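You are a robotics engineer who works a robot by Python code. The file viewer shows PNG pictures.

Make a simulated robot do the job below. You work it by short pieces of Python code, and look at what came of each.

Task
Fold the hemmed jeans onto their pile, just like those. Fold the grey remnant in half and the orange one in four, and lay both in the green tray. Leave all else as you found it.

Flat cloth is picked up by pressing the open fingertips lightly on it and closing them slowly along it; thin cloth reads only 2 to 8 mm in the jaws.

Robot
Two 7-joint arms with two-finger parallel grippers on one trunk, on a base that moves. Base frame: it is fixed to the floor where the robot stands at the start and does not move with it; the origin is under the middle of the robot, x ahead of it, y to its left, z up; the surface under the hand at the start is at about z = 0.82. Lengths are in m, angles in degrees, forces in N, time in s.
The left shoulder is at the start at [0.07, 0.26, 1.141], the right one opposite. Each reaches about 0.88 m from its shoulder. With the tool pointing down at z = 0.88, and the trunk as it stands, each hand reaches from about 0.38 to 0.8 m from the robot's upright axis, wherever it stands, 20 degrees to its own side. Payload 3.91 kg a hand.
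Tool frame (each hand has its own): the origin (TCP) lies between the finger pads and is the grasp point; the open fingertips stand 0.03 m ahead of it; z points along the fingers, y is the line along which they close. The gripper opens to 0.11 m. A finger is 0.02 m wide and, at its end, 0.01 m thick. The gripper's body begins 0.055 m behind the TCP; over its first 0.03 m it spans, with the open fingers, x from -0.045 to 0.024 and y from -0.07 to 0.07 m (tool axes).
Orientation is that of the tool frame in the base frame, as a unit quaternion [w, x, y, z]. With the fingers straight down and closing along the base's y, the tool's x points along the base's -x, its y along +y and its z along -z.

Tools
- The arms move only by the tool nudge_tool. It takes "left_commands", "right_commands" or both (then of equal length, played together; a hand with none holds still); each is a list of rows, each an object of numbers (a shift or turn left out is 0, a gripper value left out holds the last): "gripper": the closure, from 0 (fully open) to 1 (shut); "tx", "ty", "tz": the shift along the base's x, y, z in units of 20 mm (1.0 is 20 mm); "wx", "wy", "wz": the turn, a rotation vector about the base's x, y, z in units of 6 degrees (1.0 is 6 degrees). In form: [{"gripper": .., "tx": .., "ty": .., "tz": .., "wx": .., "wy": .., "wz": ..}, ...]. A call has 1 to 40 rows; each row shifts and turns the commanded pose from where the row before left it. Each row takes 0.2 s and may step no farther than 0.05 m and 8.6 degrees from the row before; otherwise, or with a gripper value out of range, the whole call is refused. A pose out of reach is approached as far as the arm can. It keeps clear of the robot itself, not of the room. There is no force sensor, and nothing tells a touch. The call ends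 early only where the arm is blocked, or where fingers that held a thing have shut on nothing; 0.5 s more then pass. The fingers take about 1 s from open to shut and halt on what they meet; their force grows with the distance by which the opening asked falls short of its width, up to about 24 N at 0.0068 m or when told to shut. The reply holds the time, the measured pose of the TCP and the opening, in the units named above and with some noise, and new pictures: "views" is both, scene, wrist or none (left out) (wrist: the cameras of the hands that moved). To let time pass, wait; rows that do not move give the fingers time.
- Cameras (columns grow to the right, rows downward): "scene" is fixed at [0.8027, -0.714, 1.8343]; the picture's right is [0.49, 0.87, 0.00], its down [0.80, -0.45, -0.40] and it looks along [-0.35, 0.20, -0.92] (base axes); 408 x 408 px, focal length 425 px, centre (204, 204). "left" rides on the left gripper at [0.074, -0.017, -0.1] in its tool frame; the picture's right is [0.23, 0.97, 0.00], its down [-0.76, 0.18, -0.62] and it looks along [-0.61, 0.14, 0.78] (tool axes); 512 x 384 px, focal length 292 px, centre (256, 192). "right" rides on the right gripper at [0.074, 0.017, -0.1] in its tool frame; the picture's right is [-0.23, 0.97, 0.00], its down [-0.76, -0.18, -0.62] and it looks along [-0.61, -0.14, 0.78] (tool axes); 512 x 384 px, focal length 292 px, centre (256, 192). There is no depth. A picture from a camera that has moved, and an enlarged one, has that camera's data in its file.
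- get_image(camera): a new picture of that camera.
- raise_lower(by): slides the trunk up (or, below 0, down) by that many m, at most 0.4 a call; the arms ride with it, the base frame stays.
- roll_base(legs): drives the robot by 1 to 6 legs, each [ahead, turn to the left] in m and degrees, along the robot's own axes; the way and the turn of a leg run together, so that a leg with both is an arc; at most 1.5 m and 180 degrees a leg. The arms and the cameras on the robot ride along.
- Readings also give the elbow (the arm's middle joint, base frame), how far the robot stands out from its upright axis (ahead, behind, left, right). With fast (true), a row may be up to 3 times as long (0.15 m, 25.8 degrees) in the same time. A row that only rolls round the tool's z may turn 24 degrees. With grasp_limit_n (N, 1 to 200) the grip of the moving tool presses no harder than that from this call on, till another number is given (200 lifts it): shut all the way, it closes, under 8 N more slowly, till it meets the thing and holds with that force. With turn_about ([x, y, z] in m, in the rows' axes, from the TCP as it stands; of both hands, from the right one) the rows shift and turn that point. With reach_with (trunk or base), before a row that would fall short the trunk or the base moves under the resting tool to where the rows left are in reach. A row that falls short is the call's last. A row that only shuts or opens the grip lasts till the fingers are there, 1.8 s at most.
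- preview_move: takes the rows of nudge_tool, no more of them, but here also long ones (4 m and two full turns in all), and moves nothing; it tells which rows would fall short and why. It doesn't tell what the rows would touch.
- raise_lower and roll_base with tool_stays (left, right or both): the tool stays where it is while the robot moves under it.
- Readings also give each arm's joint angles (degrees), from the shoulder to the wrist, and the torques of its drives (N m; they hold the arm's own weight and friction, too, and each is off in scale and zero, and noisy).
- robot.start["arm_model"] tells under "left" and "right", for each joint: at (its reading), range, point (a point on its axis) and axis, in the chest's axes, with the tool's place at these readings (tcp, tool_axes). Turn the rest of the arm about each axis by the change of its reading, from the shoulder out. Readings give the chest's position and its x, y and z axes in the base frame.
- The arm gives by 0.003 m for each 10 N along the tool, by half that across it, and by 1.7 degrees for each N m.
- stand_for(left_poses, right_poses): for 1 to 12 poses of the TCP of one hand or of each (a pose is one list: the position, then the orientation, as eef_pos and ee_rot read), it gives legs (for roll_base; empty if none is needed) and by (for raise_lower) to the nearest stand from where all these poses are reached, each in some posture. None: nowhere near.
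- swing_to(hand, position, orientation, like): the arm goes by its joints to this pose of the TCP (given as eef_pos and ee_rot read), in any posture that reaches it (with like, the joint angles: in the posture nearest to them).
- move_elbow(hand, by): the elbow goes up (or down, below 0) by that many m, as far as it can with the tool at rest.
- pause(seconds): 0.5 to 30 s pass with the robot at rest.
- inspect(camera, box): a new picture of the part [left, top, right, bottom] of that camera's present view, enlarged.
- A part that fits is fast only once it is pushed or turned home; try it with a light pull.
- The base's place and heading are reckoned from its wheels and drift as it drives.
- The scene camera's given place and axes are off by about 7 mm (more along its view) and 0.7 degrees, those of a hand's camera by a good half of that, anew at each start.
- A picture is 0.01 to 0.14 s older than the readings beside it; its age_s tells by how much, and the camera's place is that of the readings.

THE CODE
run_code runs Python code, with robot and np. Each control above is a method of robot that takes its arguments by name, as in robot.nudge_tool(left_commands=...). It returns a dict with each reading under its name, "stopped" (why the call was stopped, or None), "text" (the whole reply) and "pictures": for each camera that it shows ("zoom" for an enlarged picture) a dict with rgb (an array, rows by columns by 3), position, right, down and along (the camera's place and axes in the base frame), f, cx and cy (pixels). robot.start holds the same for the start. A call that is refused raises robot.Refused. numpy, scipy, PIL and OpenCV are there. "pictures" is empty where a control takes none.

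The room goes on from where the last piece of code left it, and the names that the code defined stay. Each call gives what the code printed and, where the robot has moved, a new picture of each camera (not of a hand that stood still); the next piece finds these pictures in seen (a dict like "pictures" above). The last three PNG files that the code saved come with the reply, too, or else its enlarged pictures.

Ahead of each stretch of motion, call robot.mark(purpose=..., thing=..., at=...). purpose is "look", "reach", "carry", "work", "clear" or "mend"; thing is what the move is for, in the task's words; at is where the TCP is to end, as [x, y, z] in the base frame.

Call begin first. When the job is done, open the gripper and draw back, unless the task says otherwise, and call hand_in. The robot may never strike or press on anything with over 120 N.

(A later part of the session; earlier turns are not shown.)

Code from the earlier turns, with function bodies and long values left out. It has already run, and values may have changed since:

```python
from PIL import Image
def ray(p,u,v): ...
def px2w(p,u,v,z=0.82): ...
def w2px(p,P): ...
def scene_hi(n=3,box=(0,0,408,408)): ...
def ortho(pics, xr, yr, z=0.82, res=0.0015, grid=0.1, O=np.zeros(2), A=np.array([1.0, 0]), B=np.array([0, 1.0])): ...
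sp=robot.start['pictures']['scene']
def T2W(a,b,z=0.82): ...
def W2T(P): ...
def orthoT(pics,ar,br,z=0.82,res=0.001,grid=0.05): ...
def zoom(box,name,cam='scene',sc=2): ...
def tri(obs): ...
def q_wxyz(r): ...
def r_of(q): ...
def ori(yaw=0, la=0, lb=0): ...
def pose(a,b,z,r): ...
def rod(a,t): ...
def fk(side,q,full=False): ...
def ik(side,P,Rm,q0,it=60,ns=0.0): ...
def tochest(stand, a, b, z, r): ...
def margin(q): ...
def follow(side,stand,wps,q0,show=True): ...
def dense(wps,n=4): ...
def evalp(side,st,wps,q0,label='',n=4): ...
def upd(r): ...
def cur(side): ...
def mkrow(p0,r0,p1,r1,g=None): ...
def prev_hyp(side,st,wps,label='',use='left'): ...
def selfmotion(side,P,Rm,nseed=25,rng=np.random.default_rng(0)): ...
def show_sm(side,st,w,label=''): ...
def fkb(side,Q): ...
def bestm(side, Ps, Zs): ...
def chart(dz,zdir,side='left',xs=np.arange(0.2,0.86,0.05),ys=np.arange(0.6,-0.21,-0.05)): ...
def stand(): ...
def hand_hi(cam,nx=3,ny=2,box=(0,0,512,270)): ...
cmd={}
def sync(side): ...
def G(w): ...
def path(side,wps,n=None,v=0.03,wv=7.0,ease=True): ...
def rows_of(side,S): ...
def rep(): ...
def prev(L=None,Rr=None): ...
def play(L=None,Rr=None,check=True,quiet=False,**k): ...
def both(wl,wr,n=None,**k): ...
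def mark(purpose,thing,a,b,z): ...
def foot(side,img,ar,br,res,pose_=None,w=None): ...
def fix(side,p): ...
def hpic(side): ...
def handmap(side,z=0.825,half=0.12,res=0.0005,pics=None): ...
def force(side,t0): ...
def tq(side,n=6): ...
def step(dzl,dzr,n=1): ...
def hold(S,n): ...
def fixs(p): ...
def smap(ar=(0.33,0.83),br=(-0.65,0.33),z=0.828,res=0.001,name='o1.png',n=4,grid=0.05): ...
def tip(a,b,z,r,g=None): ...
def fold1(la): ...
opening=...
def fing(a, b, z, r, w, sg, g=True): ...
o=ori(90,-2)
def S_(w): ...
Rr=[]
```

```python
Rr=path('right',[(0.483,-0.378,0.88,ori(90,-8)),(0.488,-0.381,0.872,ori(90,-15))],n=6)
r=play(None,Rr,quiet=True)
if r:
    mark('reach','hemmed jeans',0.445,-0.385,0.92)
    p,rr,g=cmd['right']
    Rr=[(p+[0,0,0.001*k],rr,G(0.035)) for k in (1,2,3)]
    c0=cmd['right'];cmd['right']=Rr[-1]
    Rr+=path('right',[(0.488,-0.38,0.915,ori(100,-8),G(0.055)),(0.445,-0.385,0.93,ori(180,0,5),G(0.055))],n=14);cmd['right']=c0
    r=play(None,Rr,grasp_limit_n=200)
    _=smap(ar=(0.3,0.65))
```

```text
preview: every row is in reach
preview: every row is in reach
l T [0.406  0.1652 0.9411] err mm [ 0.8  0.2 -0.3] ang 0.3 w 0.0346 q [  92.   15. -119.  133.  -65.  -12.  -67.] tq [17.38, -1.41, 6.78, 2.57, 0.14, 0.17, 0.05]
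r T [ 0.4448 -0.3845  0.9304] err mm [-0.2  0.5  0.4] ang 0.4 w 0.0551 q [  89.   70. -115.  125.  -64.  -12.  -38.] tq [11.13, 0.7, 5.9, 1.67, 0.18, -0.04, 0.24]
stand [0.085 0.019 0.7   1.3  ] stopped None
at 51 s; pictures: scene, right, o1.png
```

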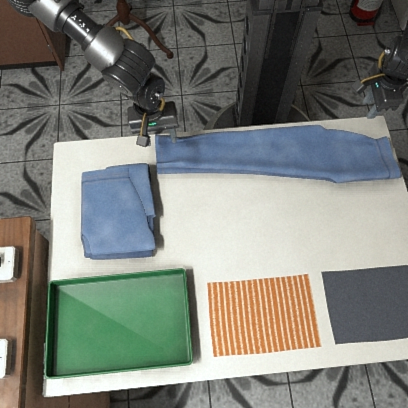

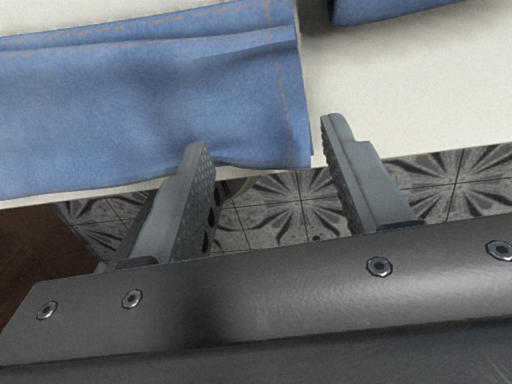

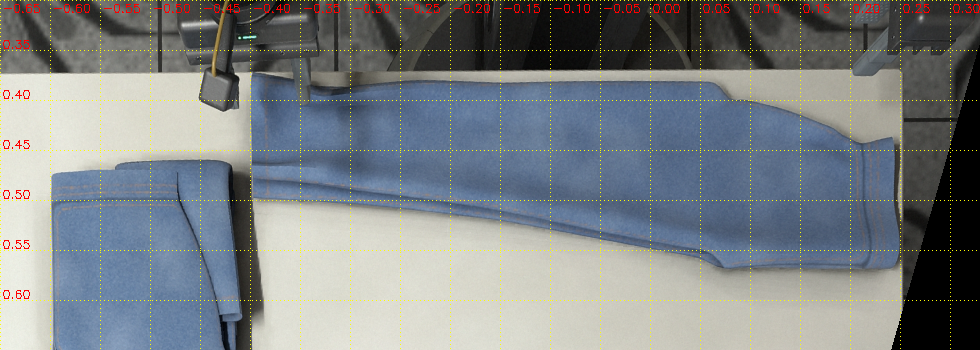

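```python
p=zoom([130,0,370,180],'z3.png','right',sc=2);p=zoom([145,112,225,192],'z1.png')
Image.fromarray(handmap('right',0.828,res=0.0003)).save('o2.png')
```

```text
at 51 s; pictures: z3.png, z1.png, o2.png
```

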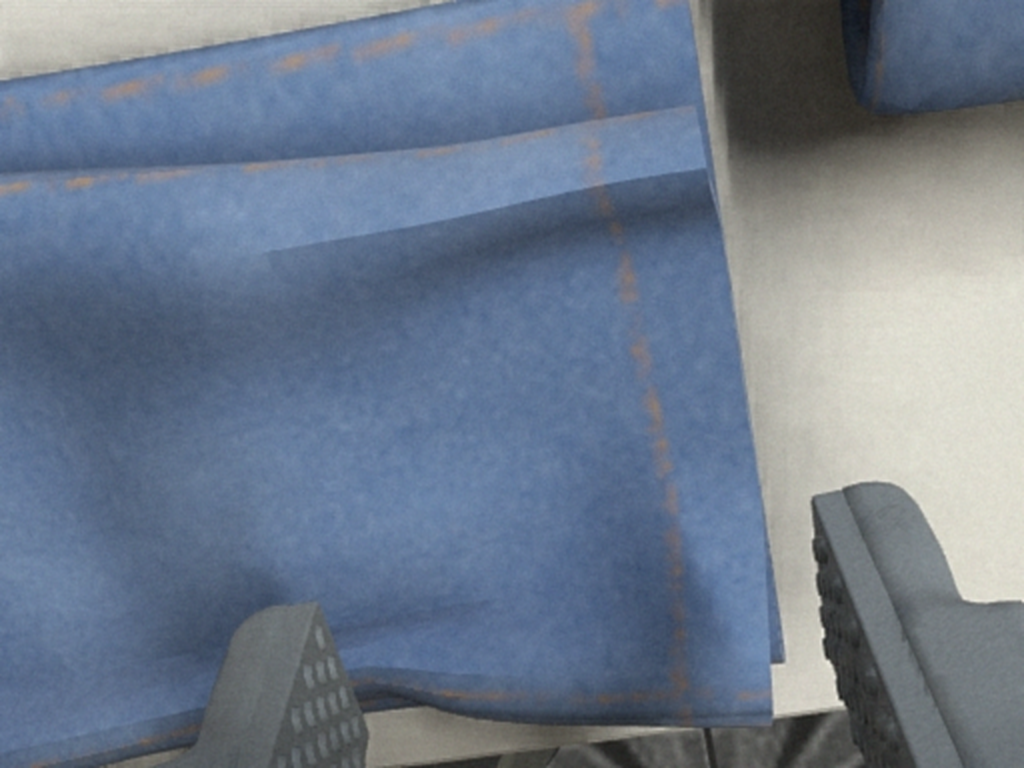

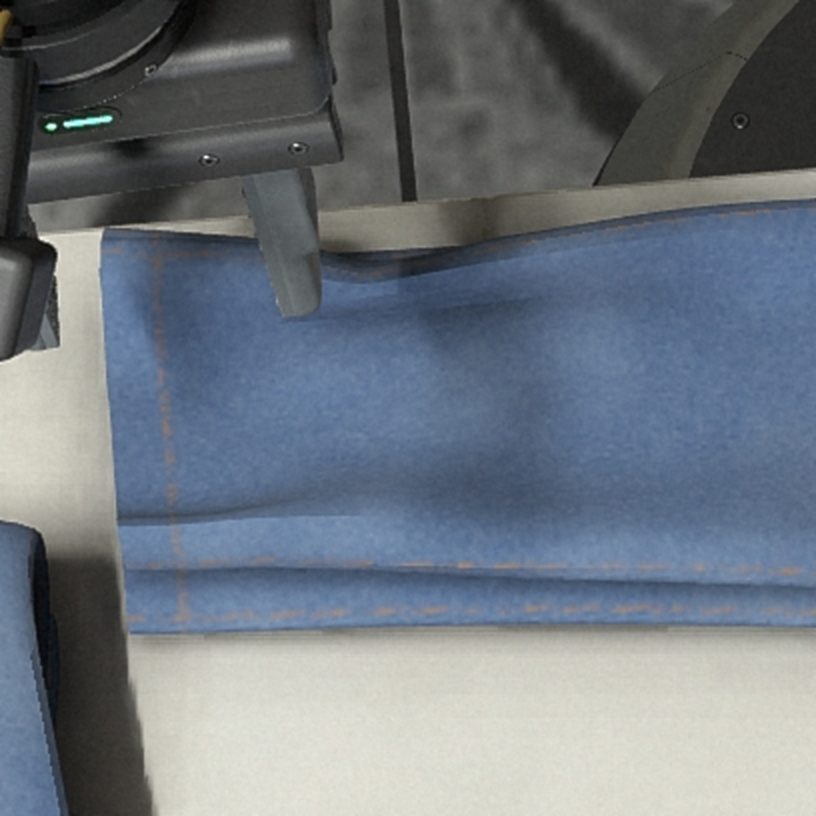

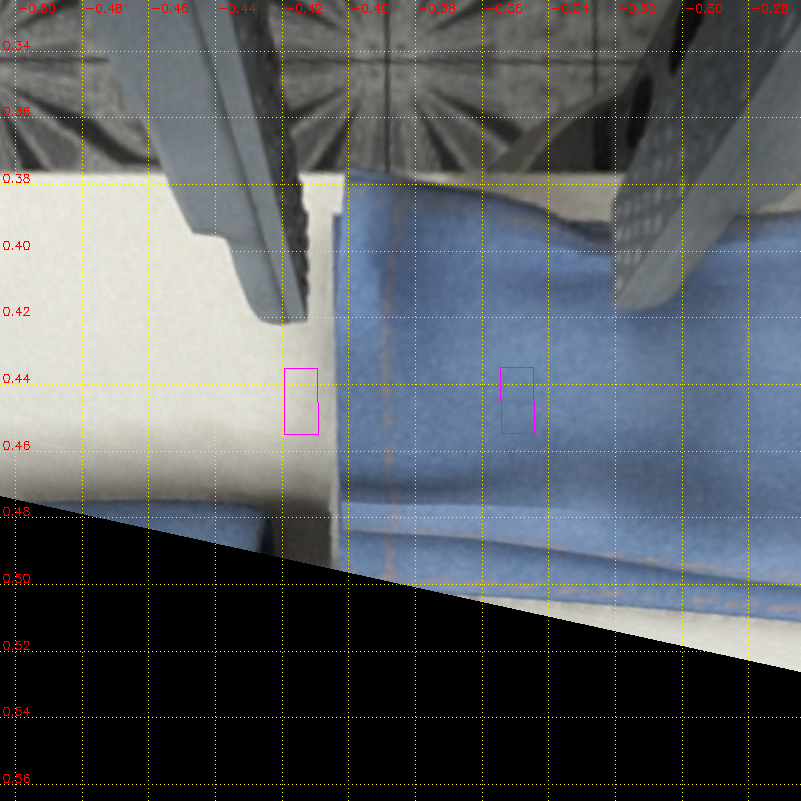

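```python
mark('reach','hemmed jeans',0.44,-0.387,0.852)
o=ori(180,0,5)
Rr=path('right',[fing(0.44,-0.409,0.85,o,0.05,1),fing(0.44,-0.409,0.8195,o,0.05,1)],v=0.016)
r=play(None,Rr)
Image.fromarray(handmap('right',0.825,res=0.0003)).save('o2.png')
```

```text
preview: every row is in reach
l T [0.4056 0.1654 0.9412] err mm [ 0.4  0.4 -0.2] ang 0.2 w 0.0346 q [  92.   15. -119.  133.  -65.  -13.  -68.] tq [17.14, -1.0, 6.91, 2.3, 0.22, 0.22, 0.08]
r T [ 0.44   -0.3864  0.8533] err mm [-0.   0.3  1.7] ang 0.4 w 0.052 q [  78.   66. -119.  116.  -51.  -17.  -46.] tq [11.11, 3.91, 5.62, 1.64, 0.41, -0.1, 0.1]
stand [0.085 0.019 0.7   1.301] stopped None
at 53 s; pictures: scene, right, o2.png
```

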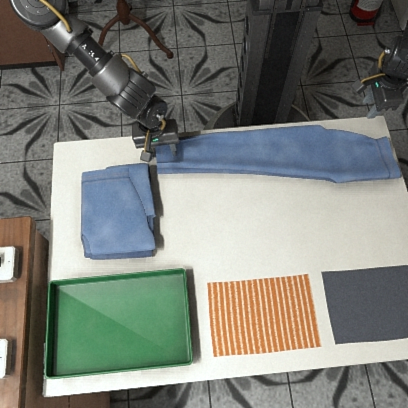

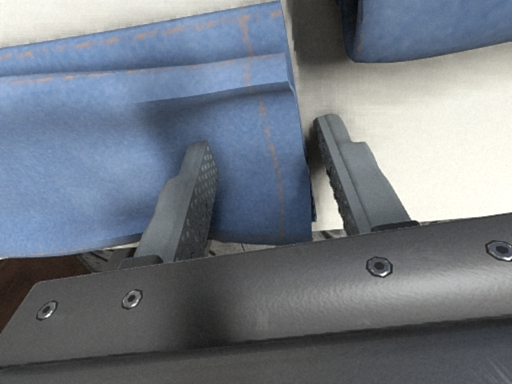

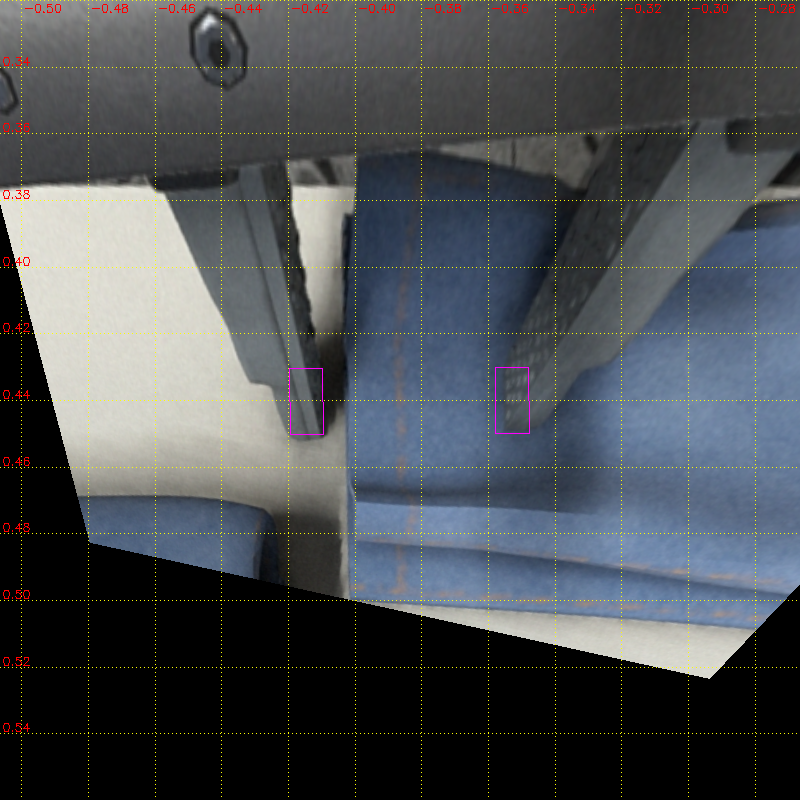

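```python
mark('work','hemmed jeans',0.44,-0.38,0.85)
Rr=[S_(fing(0.44,-0.409,0.818,o,0.05,1))]
N=10
for k in range(1,N+1):
    t=k/N;Rr.append(S_(fing(0.44,-0.409+0.031*t,0.818+0.001*t,ori(180,0,5+4*t),0.05*(1-t),1)))
r=play(None,hold(Rr,2),grasp_limit_n=15)
p=zoom([130,0,410,210],'z3.png','right',sc=2);p=zoom([135,112,215,192],'z1.png')
```

```text
preview: every row is in reach
l T [0.4053 0.1655 0.9411] err mm [ 0.1  0.5 -0.3] ang 0.2 w 0.0346 q [  92.   15. -119.  133.  -65.  -13.  -68.] tq [17.75, -1.06, 7.15, 2.44, 0.17, 0.26, 0.05]
r T [ 0.4403 -0.382   0.8538] err mm [0.3 0.6 5.2] ang 0.5 w 0.012 q [  77.   68. -118.  115.  -48.  -14.  -49.] tq [8.2, 3.33, 3.93, 1.28, 0.51, 0.07, 0.11]
stand [0.085 0.019 0.6   1.301] stopped None
at 56 s; pictures: scene, right, z3.png, z1.png
```

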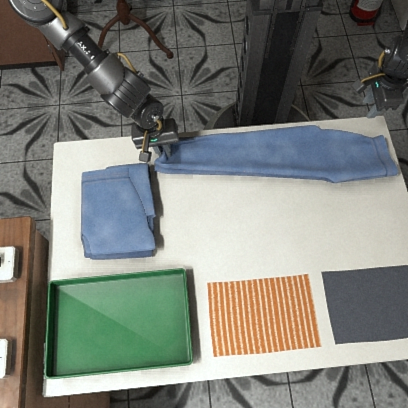

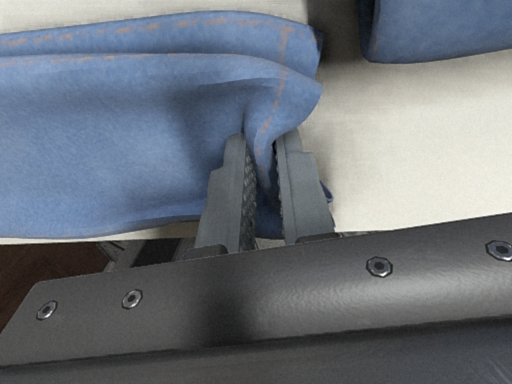

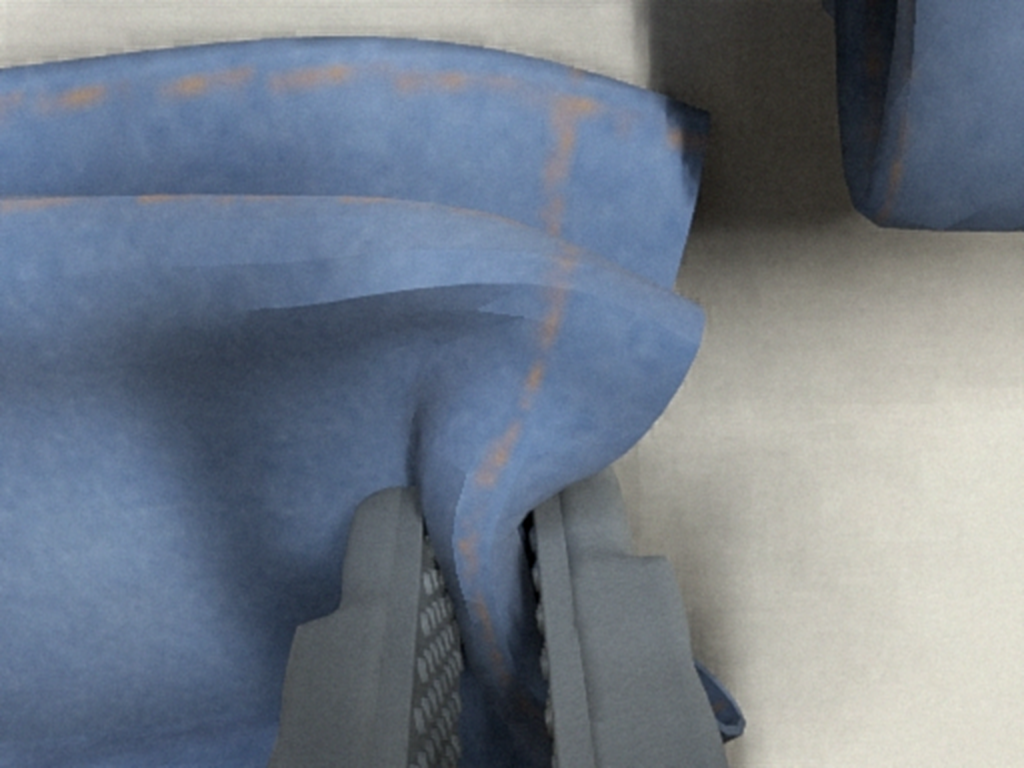

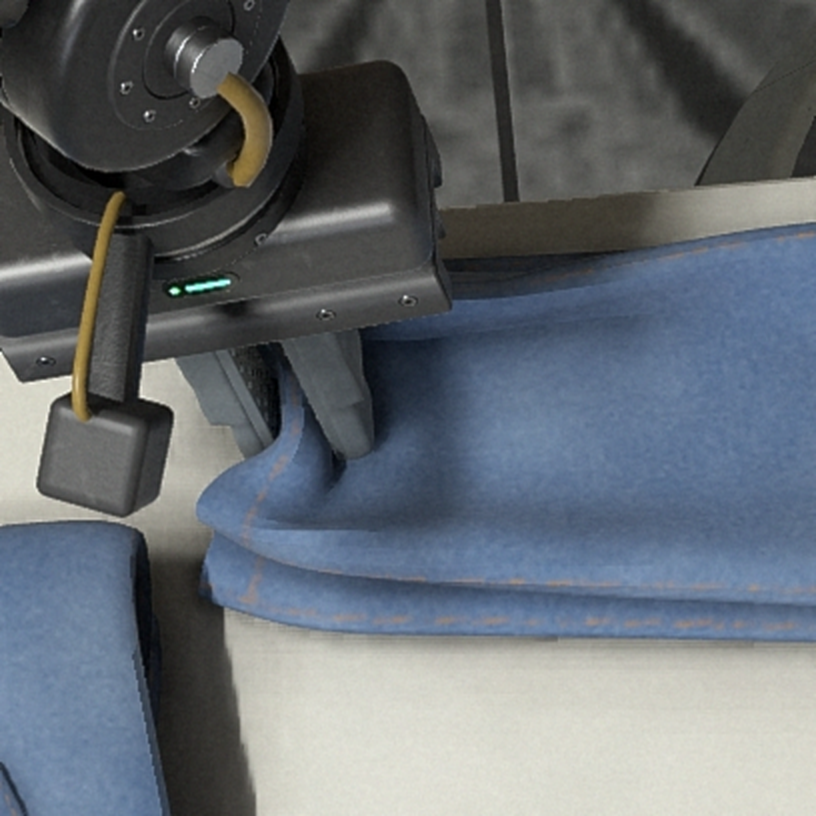

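```python
def fold2(lb):
    o=lambda k: ori(180,0,9+(lb-9)*k)
    return path('right',[tip(0.44,-0.366,0.862,o(.08)),tip(0.44,-0.325,0.905,o(.25)),tip(0.441,-0.262,0.925,o(.5)),tip(0.442,-0.205,0.908,o(.78)),tip(0.442,-0.170,0.876,o(.95)),tip(0.442,-0.153,0.85,o(1))],n=24)
for lb in (-35,-28,-20,-12):
    Rr=fold2(lb);print(lb)
    if prev(None,Rr): break
mark('work','hemmed jeans',0.442,-0.14,0.877)
r=play(None,Rr[:10],check=False)
p=zoom([135,100,255,220],'z1.png')
```

```text
-35
preview: every row is in reach
l T [0.4057 0.1649 0.9414] err mm [ 0.5 -0.1 -0. ] ang 0.3 w 0.0346 q [  92.   15. -119.  133.  -65.  -12.  -67.] tq [17.11, -0.67, 6.8, 2.47, 0.2, 0.17, 0.01]
r T [ 0.4402 -0.3007  0.9455] err mm [0.  0.2 0.8] ang 0.3 w 0.0088 q [  94.   45. -121.  135.  -74.  -18.   -2.] tq [14.69, 0.81, 5.47, 1.34, -0.03, -0.05, 0.12]
stand [0.085 0.019 0.7   1.3  ] stopped None
at 60 s; pictures: scene, right, z1.png
```

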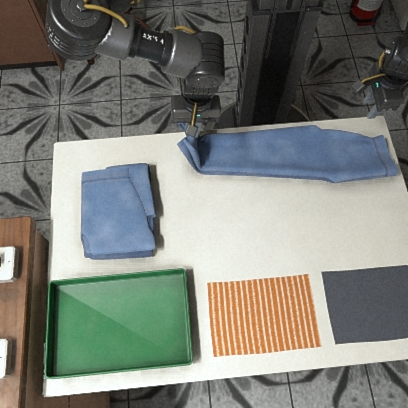

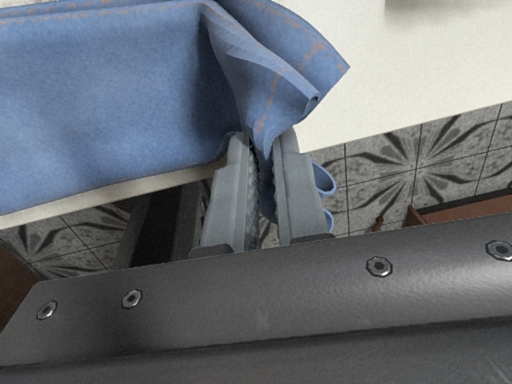

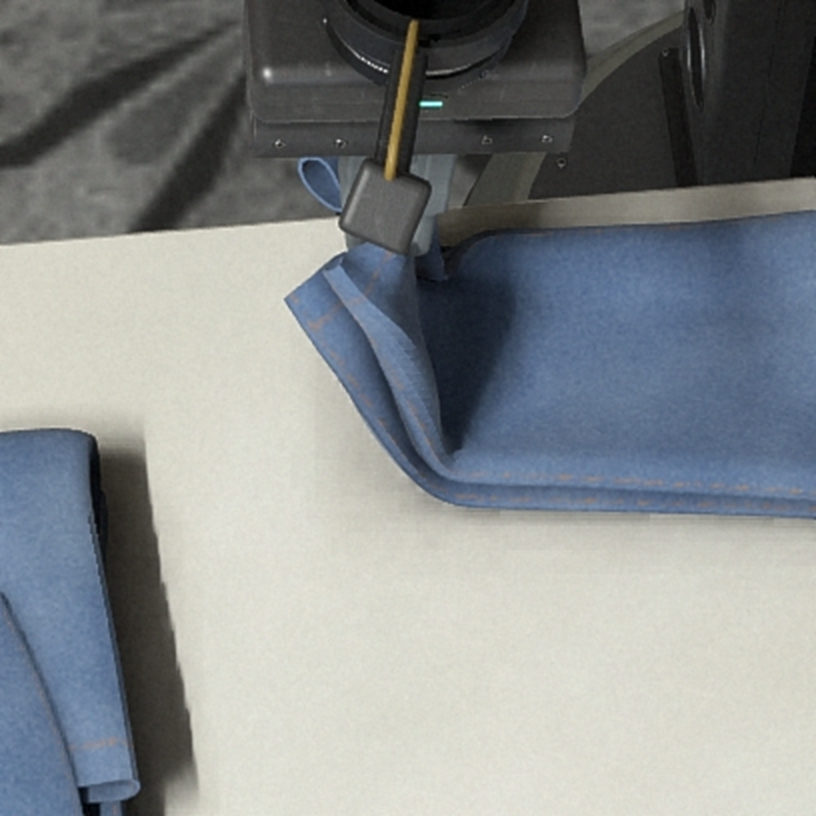

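```python
r=play(None,Rr[10:])
_=smap(ar=(0.3,0.65));p=zoom([180,100,280,200],'z1.png')
```

```text
preview: every row is in reach
l T [0.4059 0.1653 0.9411] err mm [ 0.7  0.3 -0.3] ang 0.3 w 0.0346 q [  92.   15. -119.  133.  -65.  -13.  -67.] tq [17.1, -0.64, 7.01, 2.97, 0.17, 0.18, 0.0]
r T [ 0.4425 -0.1352  0.8754] err mm [0.5 0.6 0.8] ang 0.4 w 0.0083 q [  88.  -14. -138.  106.  -76.    2.   29.] tq [17.28, 0.7, 4.11, 1.29, -0.9, 0.18, 0.15]
stand [0.085 0.019 0.7   1.3  ] stopped None
at 65 s; pictures: scene, right, o1.png, z1.png
```

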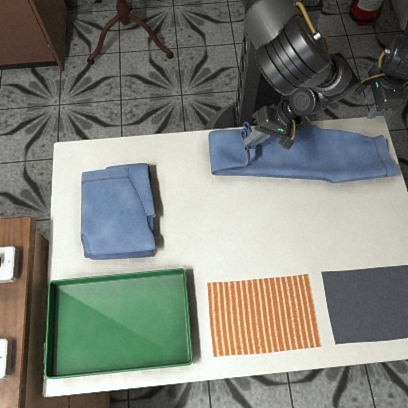

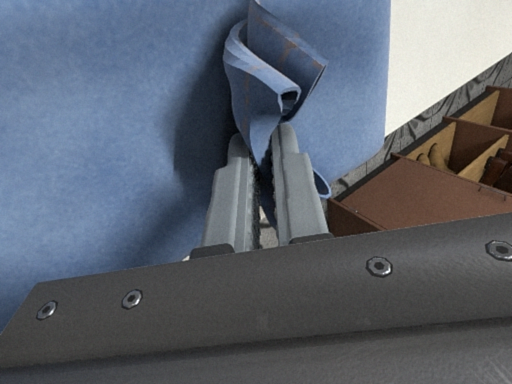

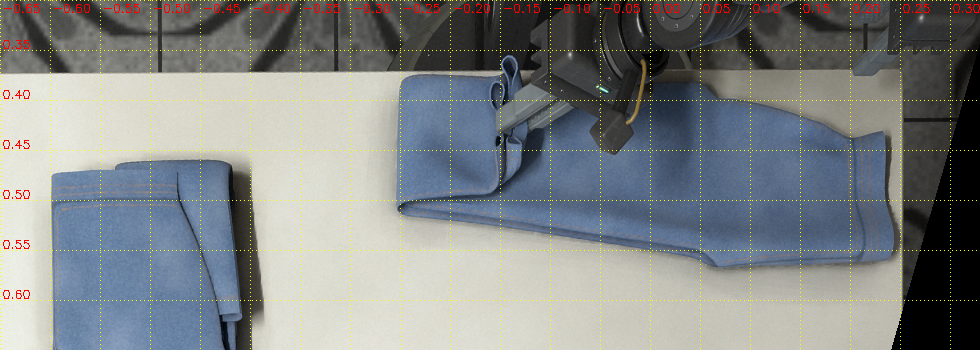

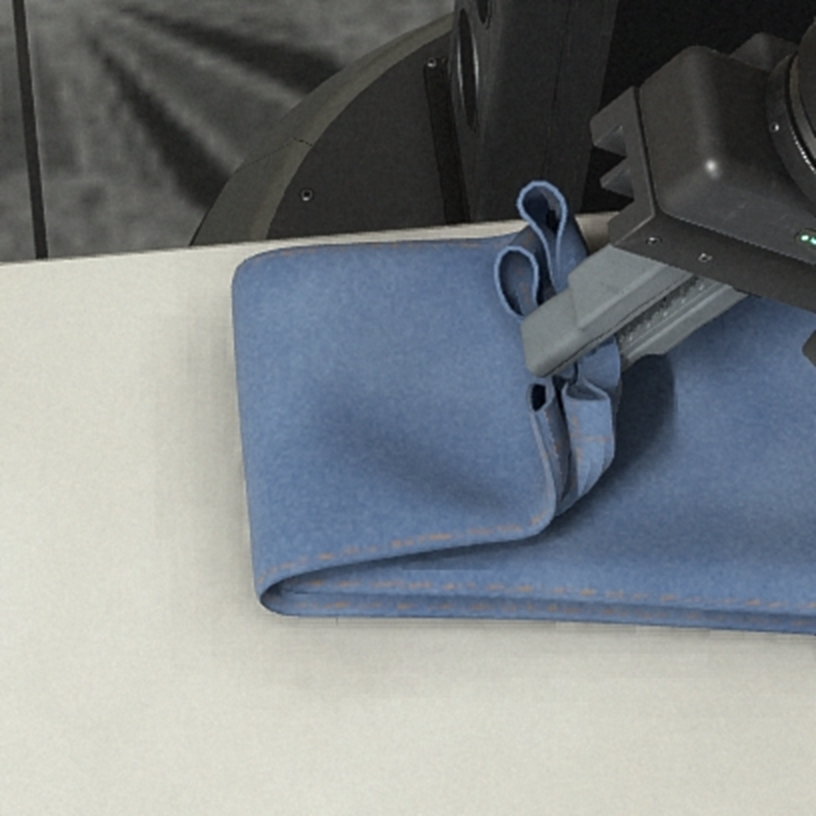

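```python
mark('clear','hemmed jeans',0.44,-0.30,0.98)
w=0.035
def chain(side,*parts):
    c0=cmd[side];out=[]
    for f in parts:
        S=f();out+=S;cmd[side]=S[-1]
    cmd[side]=c0;return out
Rr=chain('right',lambda:opening('right',w,0.005,3),
  lambda:path('right',[fing(0.44,-0.163,0.849,ori(180,0,-12),w,1),fing(0.44,-0.135,0.846,ori(180,0,0),w,1),fing(0.44,-0.10,0.85,ori(180,0,6),w,1),fing(0.44,-0.105,0.90,ori(180,0,8),w,1),(0.43,-0.30,0.98,ori(180,0,10),G(0.06))],n=22))
r=play(None,Rr,grasp_limit_n=200)
_=smap(ar=(0.3,0.65));p=zoom([195,100,295,200],'z1.png')
```

```text
preview: every row is in reach
l T [0.4058 0.1651 0.9412] err mm [ 0.6  0.1 -0.2] ang 0.3 w 0.0346 q [  93.   15. -120.  133.  -64.  -13.  -67.] tq [17.67, -1.48, 6.75, 2.45, 0.12, 0.25, 0.06]
r T [ 0.4293 -0.2988  0.9804] err mm [-0.7  1.2  0.4] ang 0.5 w 0.059 q [ 102.   61. -123.  138.  -60.  -10.  -18.] tq [11.99, -2.1, 5.93, 1.11, 0.37, -0.07, 0.14]
stand [0.085 0.019 0.7   1.301] stopped None
at 70 s; pictures: scene, right, o1.png, z1.png
```

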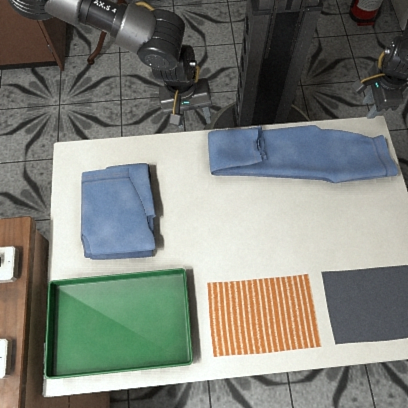

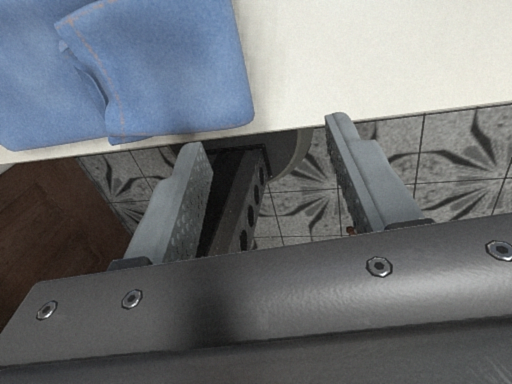

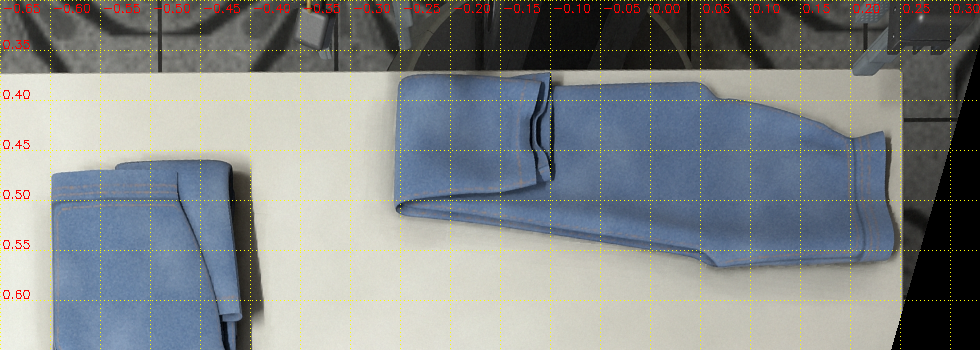

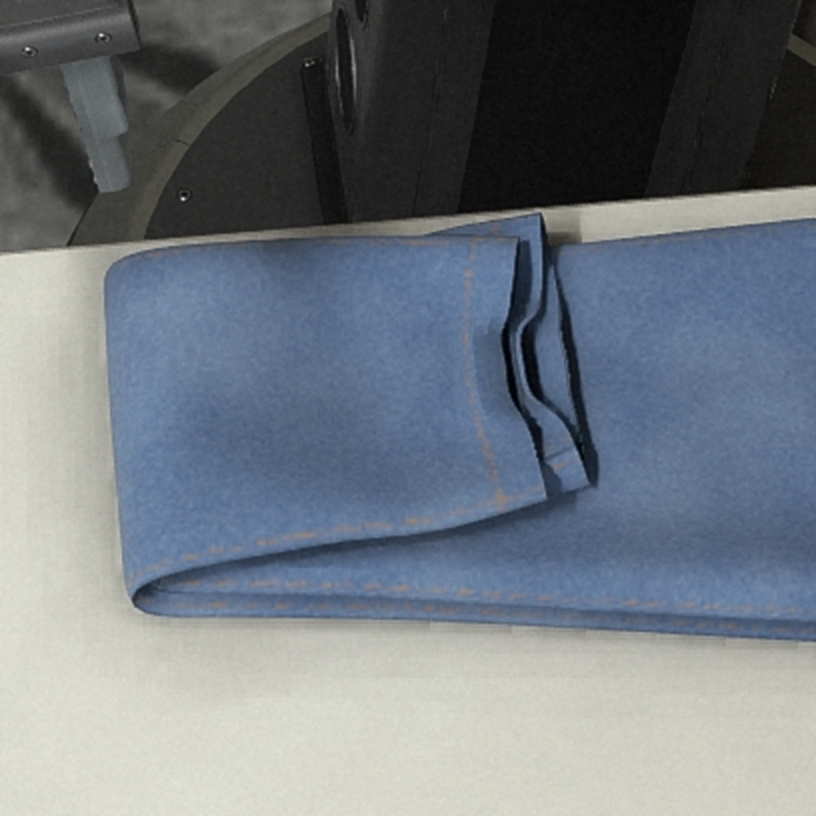

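```python
p=zoom([200,0,340,140],'z1.png')
pr=zoom([150,110,390,290],'z3.png','right',sc=2)
for z in (0.15,0.195,0.25): print(z,px2w(sp,270.8,104.2,z).round(3),px2w(sp,160+455*170/816,545*170/816,z).round(3))
def margs(side,st,wps):
    Ps=[];Zs=[]
    for w in wps:
        P,Rm=tochest(st,*w[:4]);Ps.append(P);Zs.append(Rm[:,2])
    return bestm(side,np.array(Ps),np.array(Zs))[0].round().astype(int)
f3=[tip(0.49,0.23,0.82,ori(180,0,-35)),tip(0.49,0.255,0.825,ori(180,0,-60)),tip(0.49,0.19,0.96,ori(180,0,-35)),tip(0.49,0.05,1.01,ori(180,0,-10)),tip(0.49,-0.09,0.96,ori(180,0,10)),tip(0.49,-0.164,0.86,ori(180,0,25))]
gl=[tip(0.47,0.0,0.835,ori(180,0,-45)),tip(0.47,0.0,0.95,ori(180,0,-45))];gr=[tip(0.47,-0.175,0.835,ori(180,0,45)),tip(0.47,-0.175,0.95,ori(180,0,45))]
for st in [(0.085,0.019,h,1.3) for h in(-25,-35,-45)]+[(0.1,-0.1,h,1.3) for h in(-10,-20,-30)]+[(0.1,-0.18,h,1.3) for h in(0,-10,-20)]:
    print(st,margs('left',st,f3),margs('left',st,gl),margs('right',st,gr))
pl=[tip(0.68,-0.505,0.875,ori(90,-40)),tip(0.68,-0.505,0.95,ori(90,-40)),tip(0.74,-0.505,0.90,ori(90,-40))];pr_=[tip(0.52,-0.505,0.875,ori(90,40)),tip(0.52,-0.505,0.95,ori(90,40)),tip(0.46,-0.505,0.90,ori(90,40))]
for a0,b0 in[(0.1,-0.18),(0.15,-0.2),(0.2,-0.2),(0.15,-0.3),(0.2,-0.3),(0.2,-0.4)]:
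    for h in(-35,-50,-65,-80):
        st=(a0,b0,h,1.3);print(st,margs('left',st,pl),margs('right',st,pr_))
```

```text
0.15 [-0.136  0.189  0.15 ] [-0.129  0.093  0.15 ]
0.195 [-0.111  0.165  0.195] [-0.104  0.071  0.195]
0.25 [-0.081  0.135  0.25 ] [-0.073  0.045  0.25 ]
(0.085, 0.019, -25, 1.3) [24 43  3 -1 19 -2] [21  3] [43 42]
(0.085, 0.019, -35, 1.3) [ 23  44   1 -10  18  11] [15 -2] [32 36]
(0.085, 0.019, -45, 1.3) [ 24  24   1 -99  14  14] [12 -6] [16 22]
(0.1, -0.1, -10, 1.3) [38 59 16  2 20 -2] [25  8] [39 25]
(0.1, -0.1, -20, 1.3) [34 57 13 -8 17  8] [20  2] [42 34]
(0.1, -0.1, -30, 1.3) [ 34  37  12 -99   7  14] [16 -1] [31 33]
(0.1, -0.18, 0, 1.3) [44 45 31  9 18 -2] [33 17] [35 19]
(0.1, -0.18, -10, 1.3) [48 51 26  0 16  8] [27 10] [42 28]
(0.1, -0.18, -20, 1.3) [45 50 24 -8  6 12] [23  6] [33 34]
(0.1, -0.18, -35, 1.3) [-99 -99 -99] [37 29 24]
(0.1, -0.18, -50, 1.3) [-99 -99 -99] [31 30 36]
(0.1, -0.18, -65, 1.3) [  9  12 -99] [15 14 23]
(0.1, -0.18, -80, 1.3) [ 25  18 -99] [-2 -3  8]
(0.15, -0.2, -35, 1.3) [-99 -99 -99] [28 19 14]
(0.15, -0.2, -50, 1.3) [  9  13 -99] [36 31 26]
(0.15, -0.2, -65, 1.3) [27 23 12] [21 19 28]
(0.15, -0.2, -80, 1.3) [28 22 19] [ 6  4 14]
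(0.2, -0.2, -35, 1.3) [-99 -99 -99] [20  9  7]
(0.2, -0.2, -50, 1.3) [24 26  9] [31 22 18]
(0.2, -0.2, -65, 1.3) [28 27 25] [27 24 29]
(0.2, -0.2, -80, 1.3) [35 27 27] [14 11 21]
(0.15, -0.3, -35, 1.3) [-99   9 -99] [28 16 14]
(0.15, -0.3, -50, 1.3) [23 20  9] [25 16 19]
(0.15, -0.3, -65, 1.3) [27 22 18] [14  8 18]
(0.15, -0.3, -80, 1.3) [31 27 20] [ 3 -2  9]
(0.2, -0.3, -35, 1.3) [ 18  20 -99] [19  4  7]
(0.2, -0.3, -50, 1.3) [27 27 19] [27 13 15]
(0.2, -0.3, -65, 1.3) [30 27 26] [20 11 19]
(0.2, -0.3, -80, 1.3) [36 25 27] [10  3 15]
(0.2, -0.4, -35, 1.3) [24 24 18] [ 23 -14  13]
(0.2, -0.4, -50, 1.3) [27 26 21] [ 3 10 20]
(0.2, -0.4, -65, 1.3) [30 23 23] [10  0  7]
(0.2, -0.4, -80, 1.3) [34 26 43] [ 8 -6  9]
at 70 s; pictures: z1.png, z3.png
```

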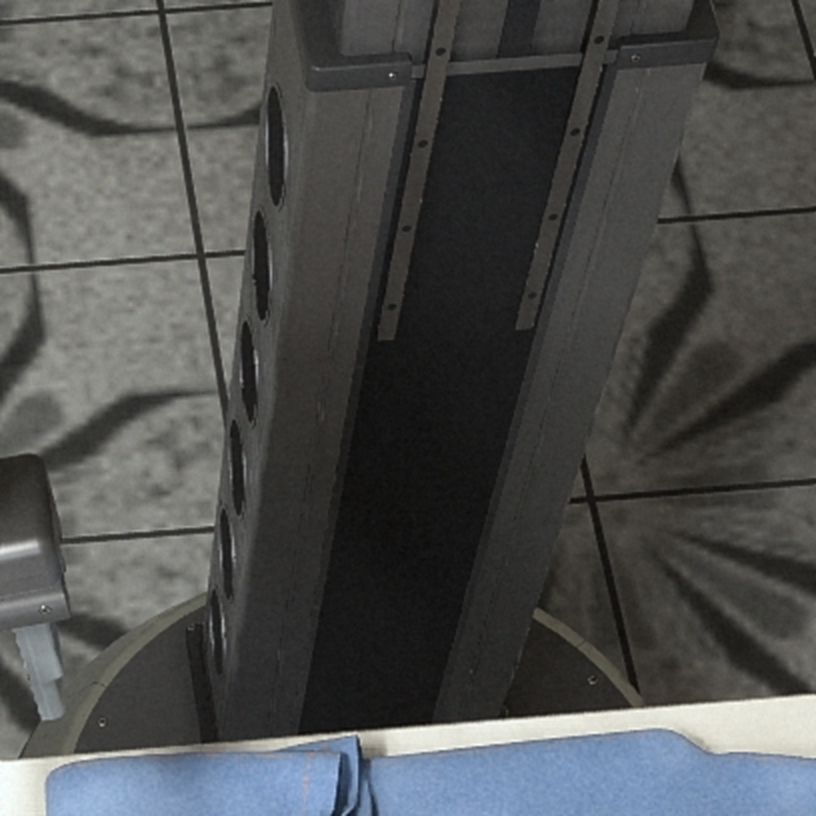

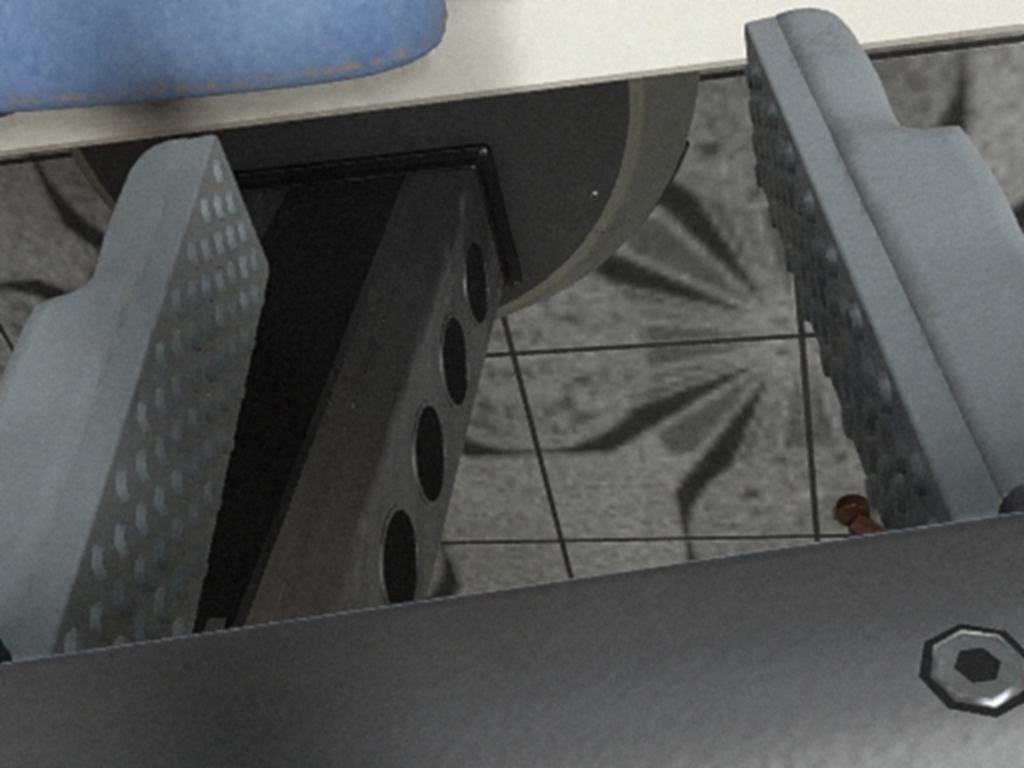

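```python
X,e=tri([(fixs(p),190/2,625/2),(fix('right',pr),518/2,282/2)]);print('col rear right',W2T(X).round(3),e)
print('col front right',W2T(px2w(fix('right',pr),485/2,148/2,X[2])).round(3),stand())
f3=[tip(0.49,0.23,0.82,ori(180,0,-35)),tip(0.49,0.255,0.825,ori(180,0,-60)),tip(0.49,0.20,0.92,ori(180,0,-45)),tip(0.49,0.12,0.965,ori(180,0,-28)),tip(0.49,0.04,0.975,ori(180,0,-10)),tip(0.49,-0.04,0.965,ori(180,0,5)),tip(0.49,-0.11,0.92,ori(180,0,18)),tip(0.49,-0.164,0.86,ori(180,0,28))]
for cz in(1.3,1.36):
  for st in [(0.085,0.019,h,cz) for h in(-25,-30,-35)]+[(0.085,-0.12,h,cz) for h in(-10,-15,-20)]+[(0.085,-0.18,h,cz) for h in(-5,-10)]:
    print(st,margs('left',st,f3),margs('left',st,gl),margs('right',st,gr))
```

```text
col rear right [-0.144 -0.08   0.2  ] [array([0.1, 6.5]), array([0.2, 5.7])]
col front right [ 0.006 -0.082  0.2  ] (np.float64(0.08541454147894356), np.float64(0.0185969380259717), np.float64(0.6999999999999993), 1.3009)
(0.085, 0.019, -25, 1.3) [24 43 13 -2  2 21 11 -6] [21  3] [43 42]
(0.085, 0.019, -30, 1.3) [23 43 12 -5 -2 17 17  2] [18  0] [39 41]
(0.085, 0.019, -35, 1.3) [23 44 12 -8 -6 12 18  6] [15 -2] [32 36]
(0.085, -0.12, -10, 1.3) [42 61 32 11  6 17 12 -1] [28 11] [42 28]
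(0.085, -0.12, -15, 1.3) [40 60 30  8  2 12 18  4] [25  8] [44 32]
(0.085, -0.12, -20, 1.3) [38 59 28  6 -2  7 18  8] [22  5] [39 37]
(0.085, -0.18, -5, 1.3) [45 46 42 19 10 16 15  2] [32 16] [41 26]
(0.085, -0.18, -10, 1.3) [50 50 40 16  5 11 18  7] [29 13] [43 31]
(0.085, 0.019, -25, 1.36) [ 35  54  21   5   8  19  11 -99] [31 11] [43 42]
(0.085, 0.019, -30, 1.36) [33 55 20  3  4 18 17 -1] [29  9] [35 40]
(0.085, 0.019, -35, 1.36) [33 49 20  1  0 17 18  5] [27  6] [28 35]
(0.085, -0.12, -10, 1.36) [51 57 40 18 11 18 13 -2] [38 19] [49 35]
(0.085, -0.12, -15, 1.36) [50 57 37 15  7 17 17  4] [35 16] [43 39]
(0.085, -0.12, -20, 1.36) [48 56 36 12  4 13 17  6] [33 13] [37 40]
(0.085, -0.18, -5, 1.36) [49 44 47 25 15 18 16  2] [42 24] [47 33]
(0.085, -0.18, -10, 1.36) [54 45 47 22 11 16 16  4] [40 21] [41 37]
at 70 s; pictures: none, as the robot has not moved
```

```python
mark('reach','hemmed jeans',0.49,0.25,0.90)
print(W2T(np.r_[ori(180).apply([0,1,0])]))
L=path('left',[fing(0.49,0.205,0.89,ori(180,0,-35),0.07,1)])
r=play(L,None)
if r:
    r=upd(robot.raise_lower(by=0.06,tool_stays='left'));print(r['stopped'])
    r=upd(robot.roll_base(legs=[[0,-32]],tool_stays='left'));print(r['stopped'])
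    rep();sync('left');sync('right')
    Image.fromarray(handmap('left',0.821,half=0.16,res=0.0004)).save('o2.png')
```

```text
[-0. -1.  0.]
preview: every row is in reach
l T [0.4916 0.251  0.8942] err mm [ 1.6  0.1 -0.3] ang 0.2 w 0.0707 q [  76.   55. -113.  114.  -33.    2.  -40.] tq [14.67, 2.92, 7.97, 3.49, 0.98, 0.46, 0.0]
r T [ 0.4301 -0.299   0.98  ] err mm [ 0.1  1.  -0. ] ang 0.5 w 0.059 q [ 102.   60. -123.  138.  -60.  -10.  -18.] tq [12.6, -1.66, 5.85, 1.19, 0.36, 0.06, 0.14]
stand [0.085 0.019 0.7   1.3  ] stopped None
None
None
l T [0.4927 0.2482 0.8941] err mm [ 2.7 -2.6 -0.4] ang 0.9 w 0.0707 q [  46.   88. -120.  119.    4.   -2.  -55.] tq [3.09, 10.47, 3.72, 3.98, 0.75, 0.62, 0.05]
r T [ 0.2053 -0.4334  1.0405] err mm [-224.7 -133.4   60.5] ang 32.6 w 0.059 q [ 101.   61. -123.  138.  -60.  -10.  -18.] tq [12.02, -2.16, 5.87, 0.8, 0.51, 0.02, 0.18]
stand [  0.086   0.019 -31.8     1.36 ] stopped None
at 81 s; pictures: scene, right, left, o2.png
```

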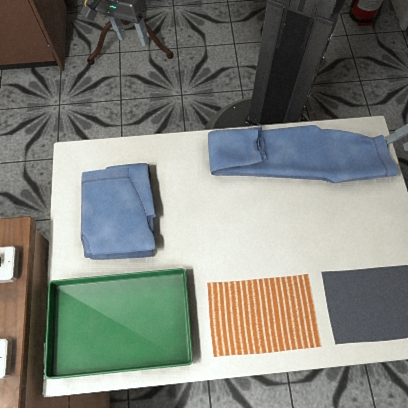

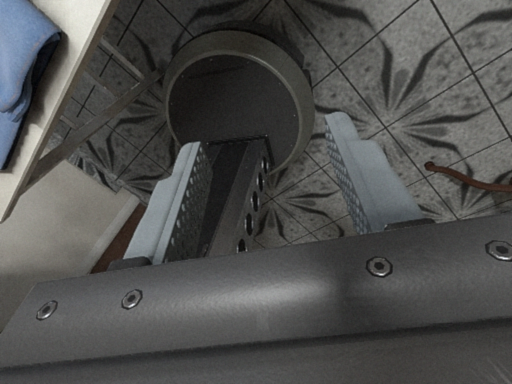

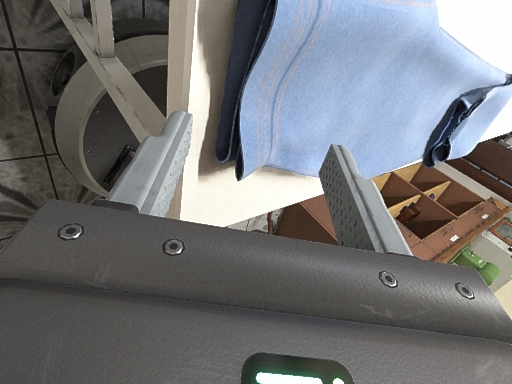

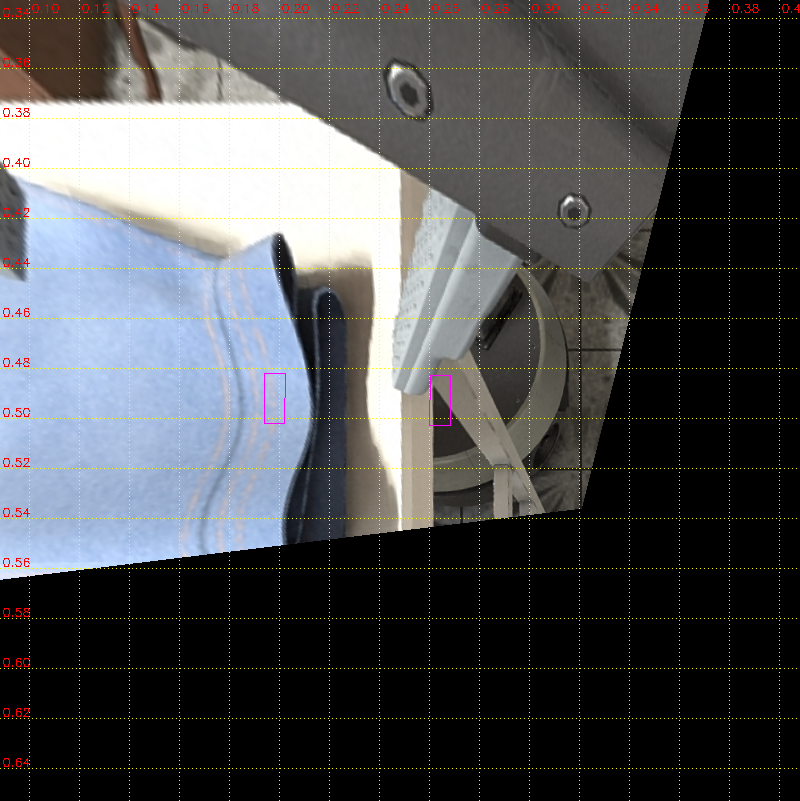

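```python
a3=0.497
def scoop_rows():
    S=[];N=13
    for k in range(1,N+1):
        t=k/N;lb=35+27*t;bu=0.188+0.0625*t;w=(0.2585-bu)/np.cos(np.radians(lb))
        S.append(S_(fing(a3,bu,0.8225,ori(180,0,-lb),w,1)))
    o=ori(180,0,-62)
    S.append(S_(fing(a3,0.252,0.8235,o,0.009,1))[:2]+(1.0,))
    S.append(S_(fing(a3,0.2535,0.825,o,0.006,1))[:2]+(1.0,))
    return hold(S,2)
def fold3(le=24,da=0.0):
    return path('left',[tip(a3,0.235,0.878,ori(180,0,-56)),tip(a3+da*.6,0.19,0.93,ori(180,0,-45)),tip(a3+da,0.12,0.968,ori(180,0,-30)),tip(a3+da,0.045,0.978,ori(180,0,-12)),tip(a3+da*.6,-0.03,0.962,ori(180,0,5)),tip(a3,-0.092,0.92,ori(180,0,le-6)),tip(a3,-0.132,0.872,ori(180,0,le))],n=30)
desc=lambda:path('left',[fing(a3,0.19,0.86,ori(180,0,-35),0.086,1),fing(a3,0.188,0.8235,ori(180,0,-35),0.086,1)],v=0.014)
Lall=chain('left',desc,scoop_rows,fold3)
print(len(Lall));prev(Lall[1:28:2]+Lall[28::2]+Lall[-1:],None)
```

```text
55
preview: every row is in reach
at 81 s; pictures: scene
```

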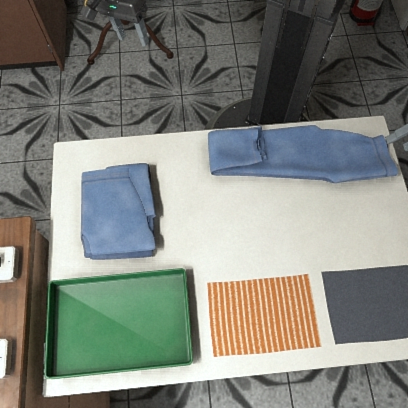

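```python
mark('reach','hemmed jeans',a3,0.24,0.825)
r=play(desc(),None)
Image.fromarray(handmap('left',0.821,half=0.12,res=0.0003)).save('o2.png')
```

```text
preview: every row is in reach
l T [0.4972 0.2403 0.8256] err mm [ 0.2 -0.2  2.2] ang 0.8 w 0.0863 q [  38.   76. -121.  107.   14.    0.  -53.] tq [3.18, 9.91, 2.23, 2.19, 0.19, -0.25, -0.02]
r T [ 0.2053 -0.4335  1.0403] err mm [ 0.  -0.1 -0.2] ang 0.0 w 0.059 q [ 101.   61. -123.  138.  -60.  -10.  -18.] tq [12.7, -1.84, 5.67, 1.41, 0.4, 0.08, 0.11]
stand [  0.086   0.019 -31.8     1.36 ] stopped None
at 84 s; pictures: scene, left, o2.png
```

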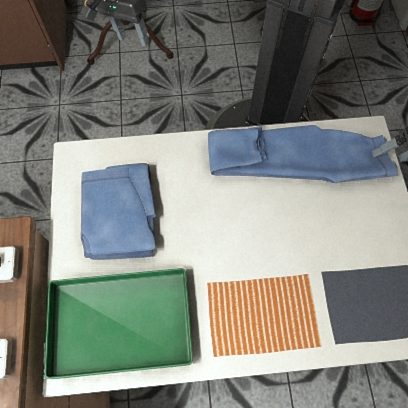

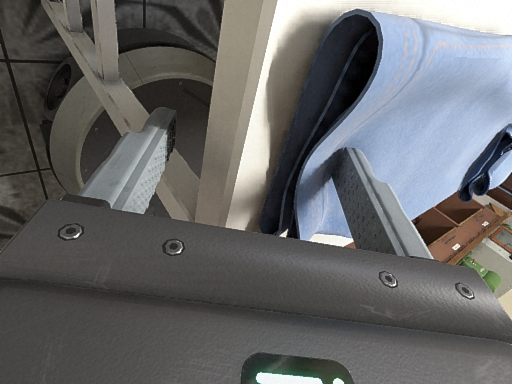

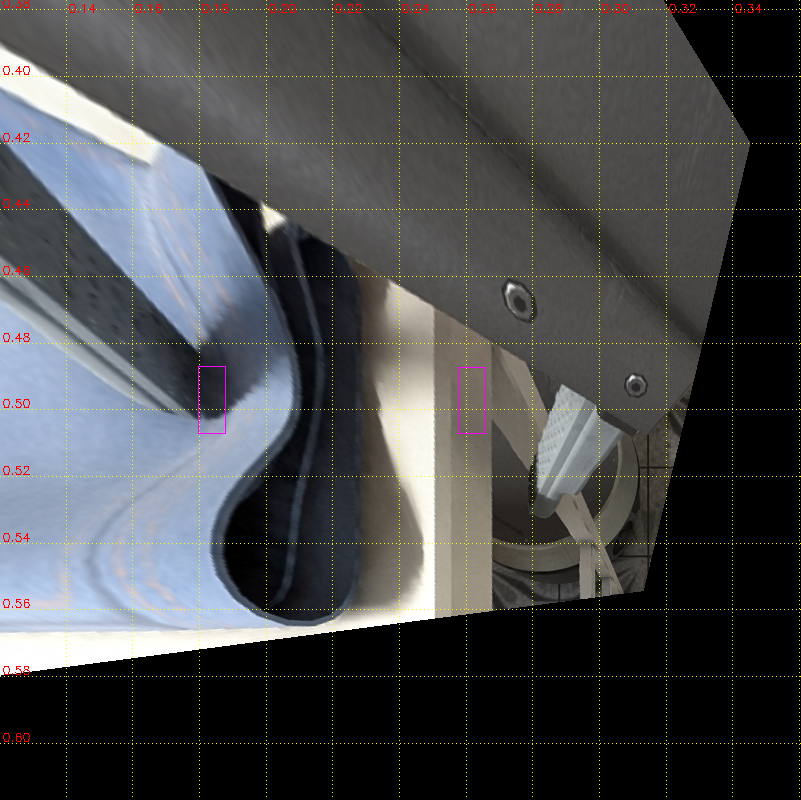

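```python
mark('work','hemmed jeans',a3,0.28,0.835)
def scoop_rows():
    S=[];N=13
    for k in range(1,N+1):
        t=k/N;lb=35+27*t;bu=0.188+0.0635*t;w=(0.2595-bu)/np.cos(np.radians(lb))
        S.append(S_(fing(a3,bu,0.8228,ori(180,0,-lb),w,1)))
    o=ori(180,0,-62)
    S.append(S_(fing(a3,0.253,0.824,o,0.009,1))[:2]+(1.0,))
    S.append(S_(fing(a3,0.2545,0.826,o,0.006,1))[:2]+(1.0,))
    return hold(S,2)
r=play(scoop_rows(),None,grasp_limit_n=18)
_=smap(ar=(0.3,0.65))
```

```text
preview: every row is in reach
l T [0.4967 0.2811 0.8393] err mm [-0.3 -1.3  1.9] ang 0.3 w 0.0073 q [  17.   71. -116.   83.   51.   36.  -41.] tq [0.83, 15.41, -0.26, 0.27, 0.43, -0.11, 0.02]
r T [ 0.2053 -0.4338  1.0404] err mm [ 0.  -0.3 -0.1] ang 0.0 w 0.059 q [ 101.   61. -123.  138.  -60.  -10.  -18.] tq [11.96, -1.48, 5.7, 0.77, 0.46, 0.0, 0.12]
stand [  0.086   0.019 -31.8     1.36 ] stopped None
at 87 s; pictures: scene, left, o1.png
```

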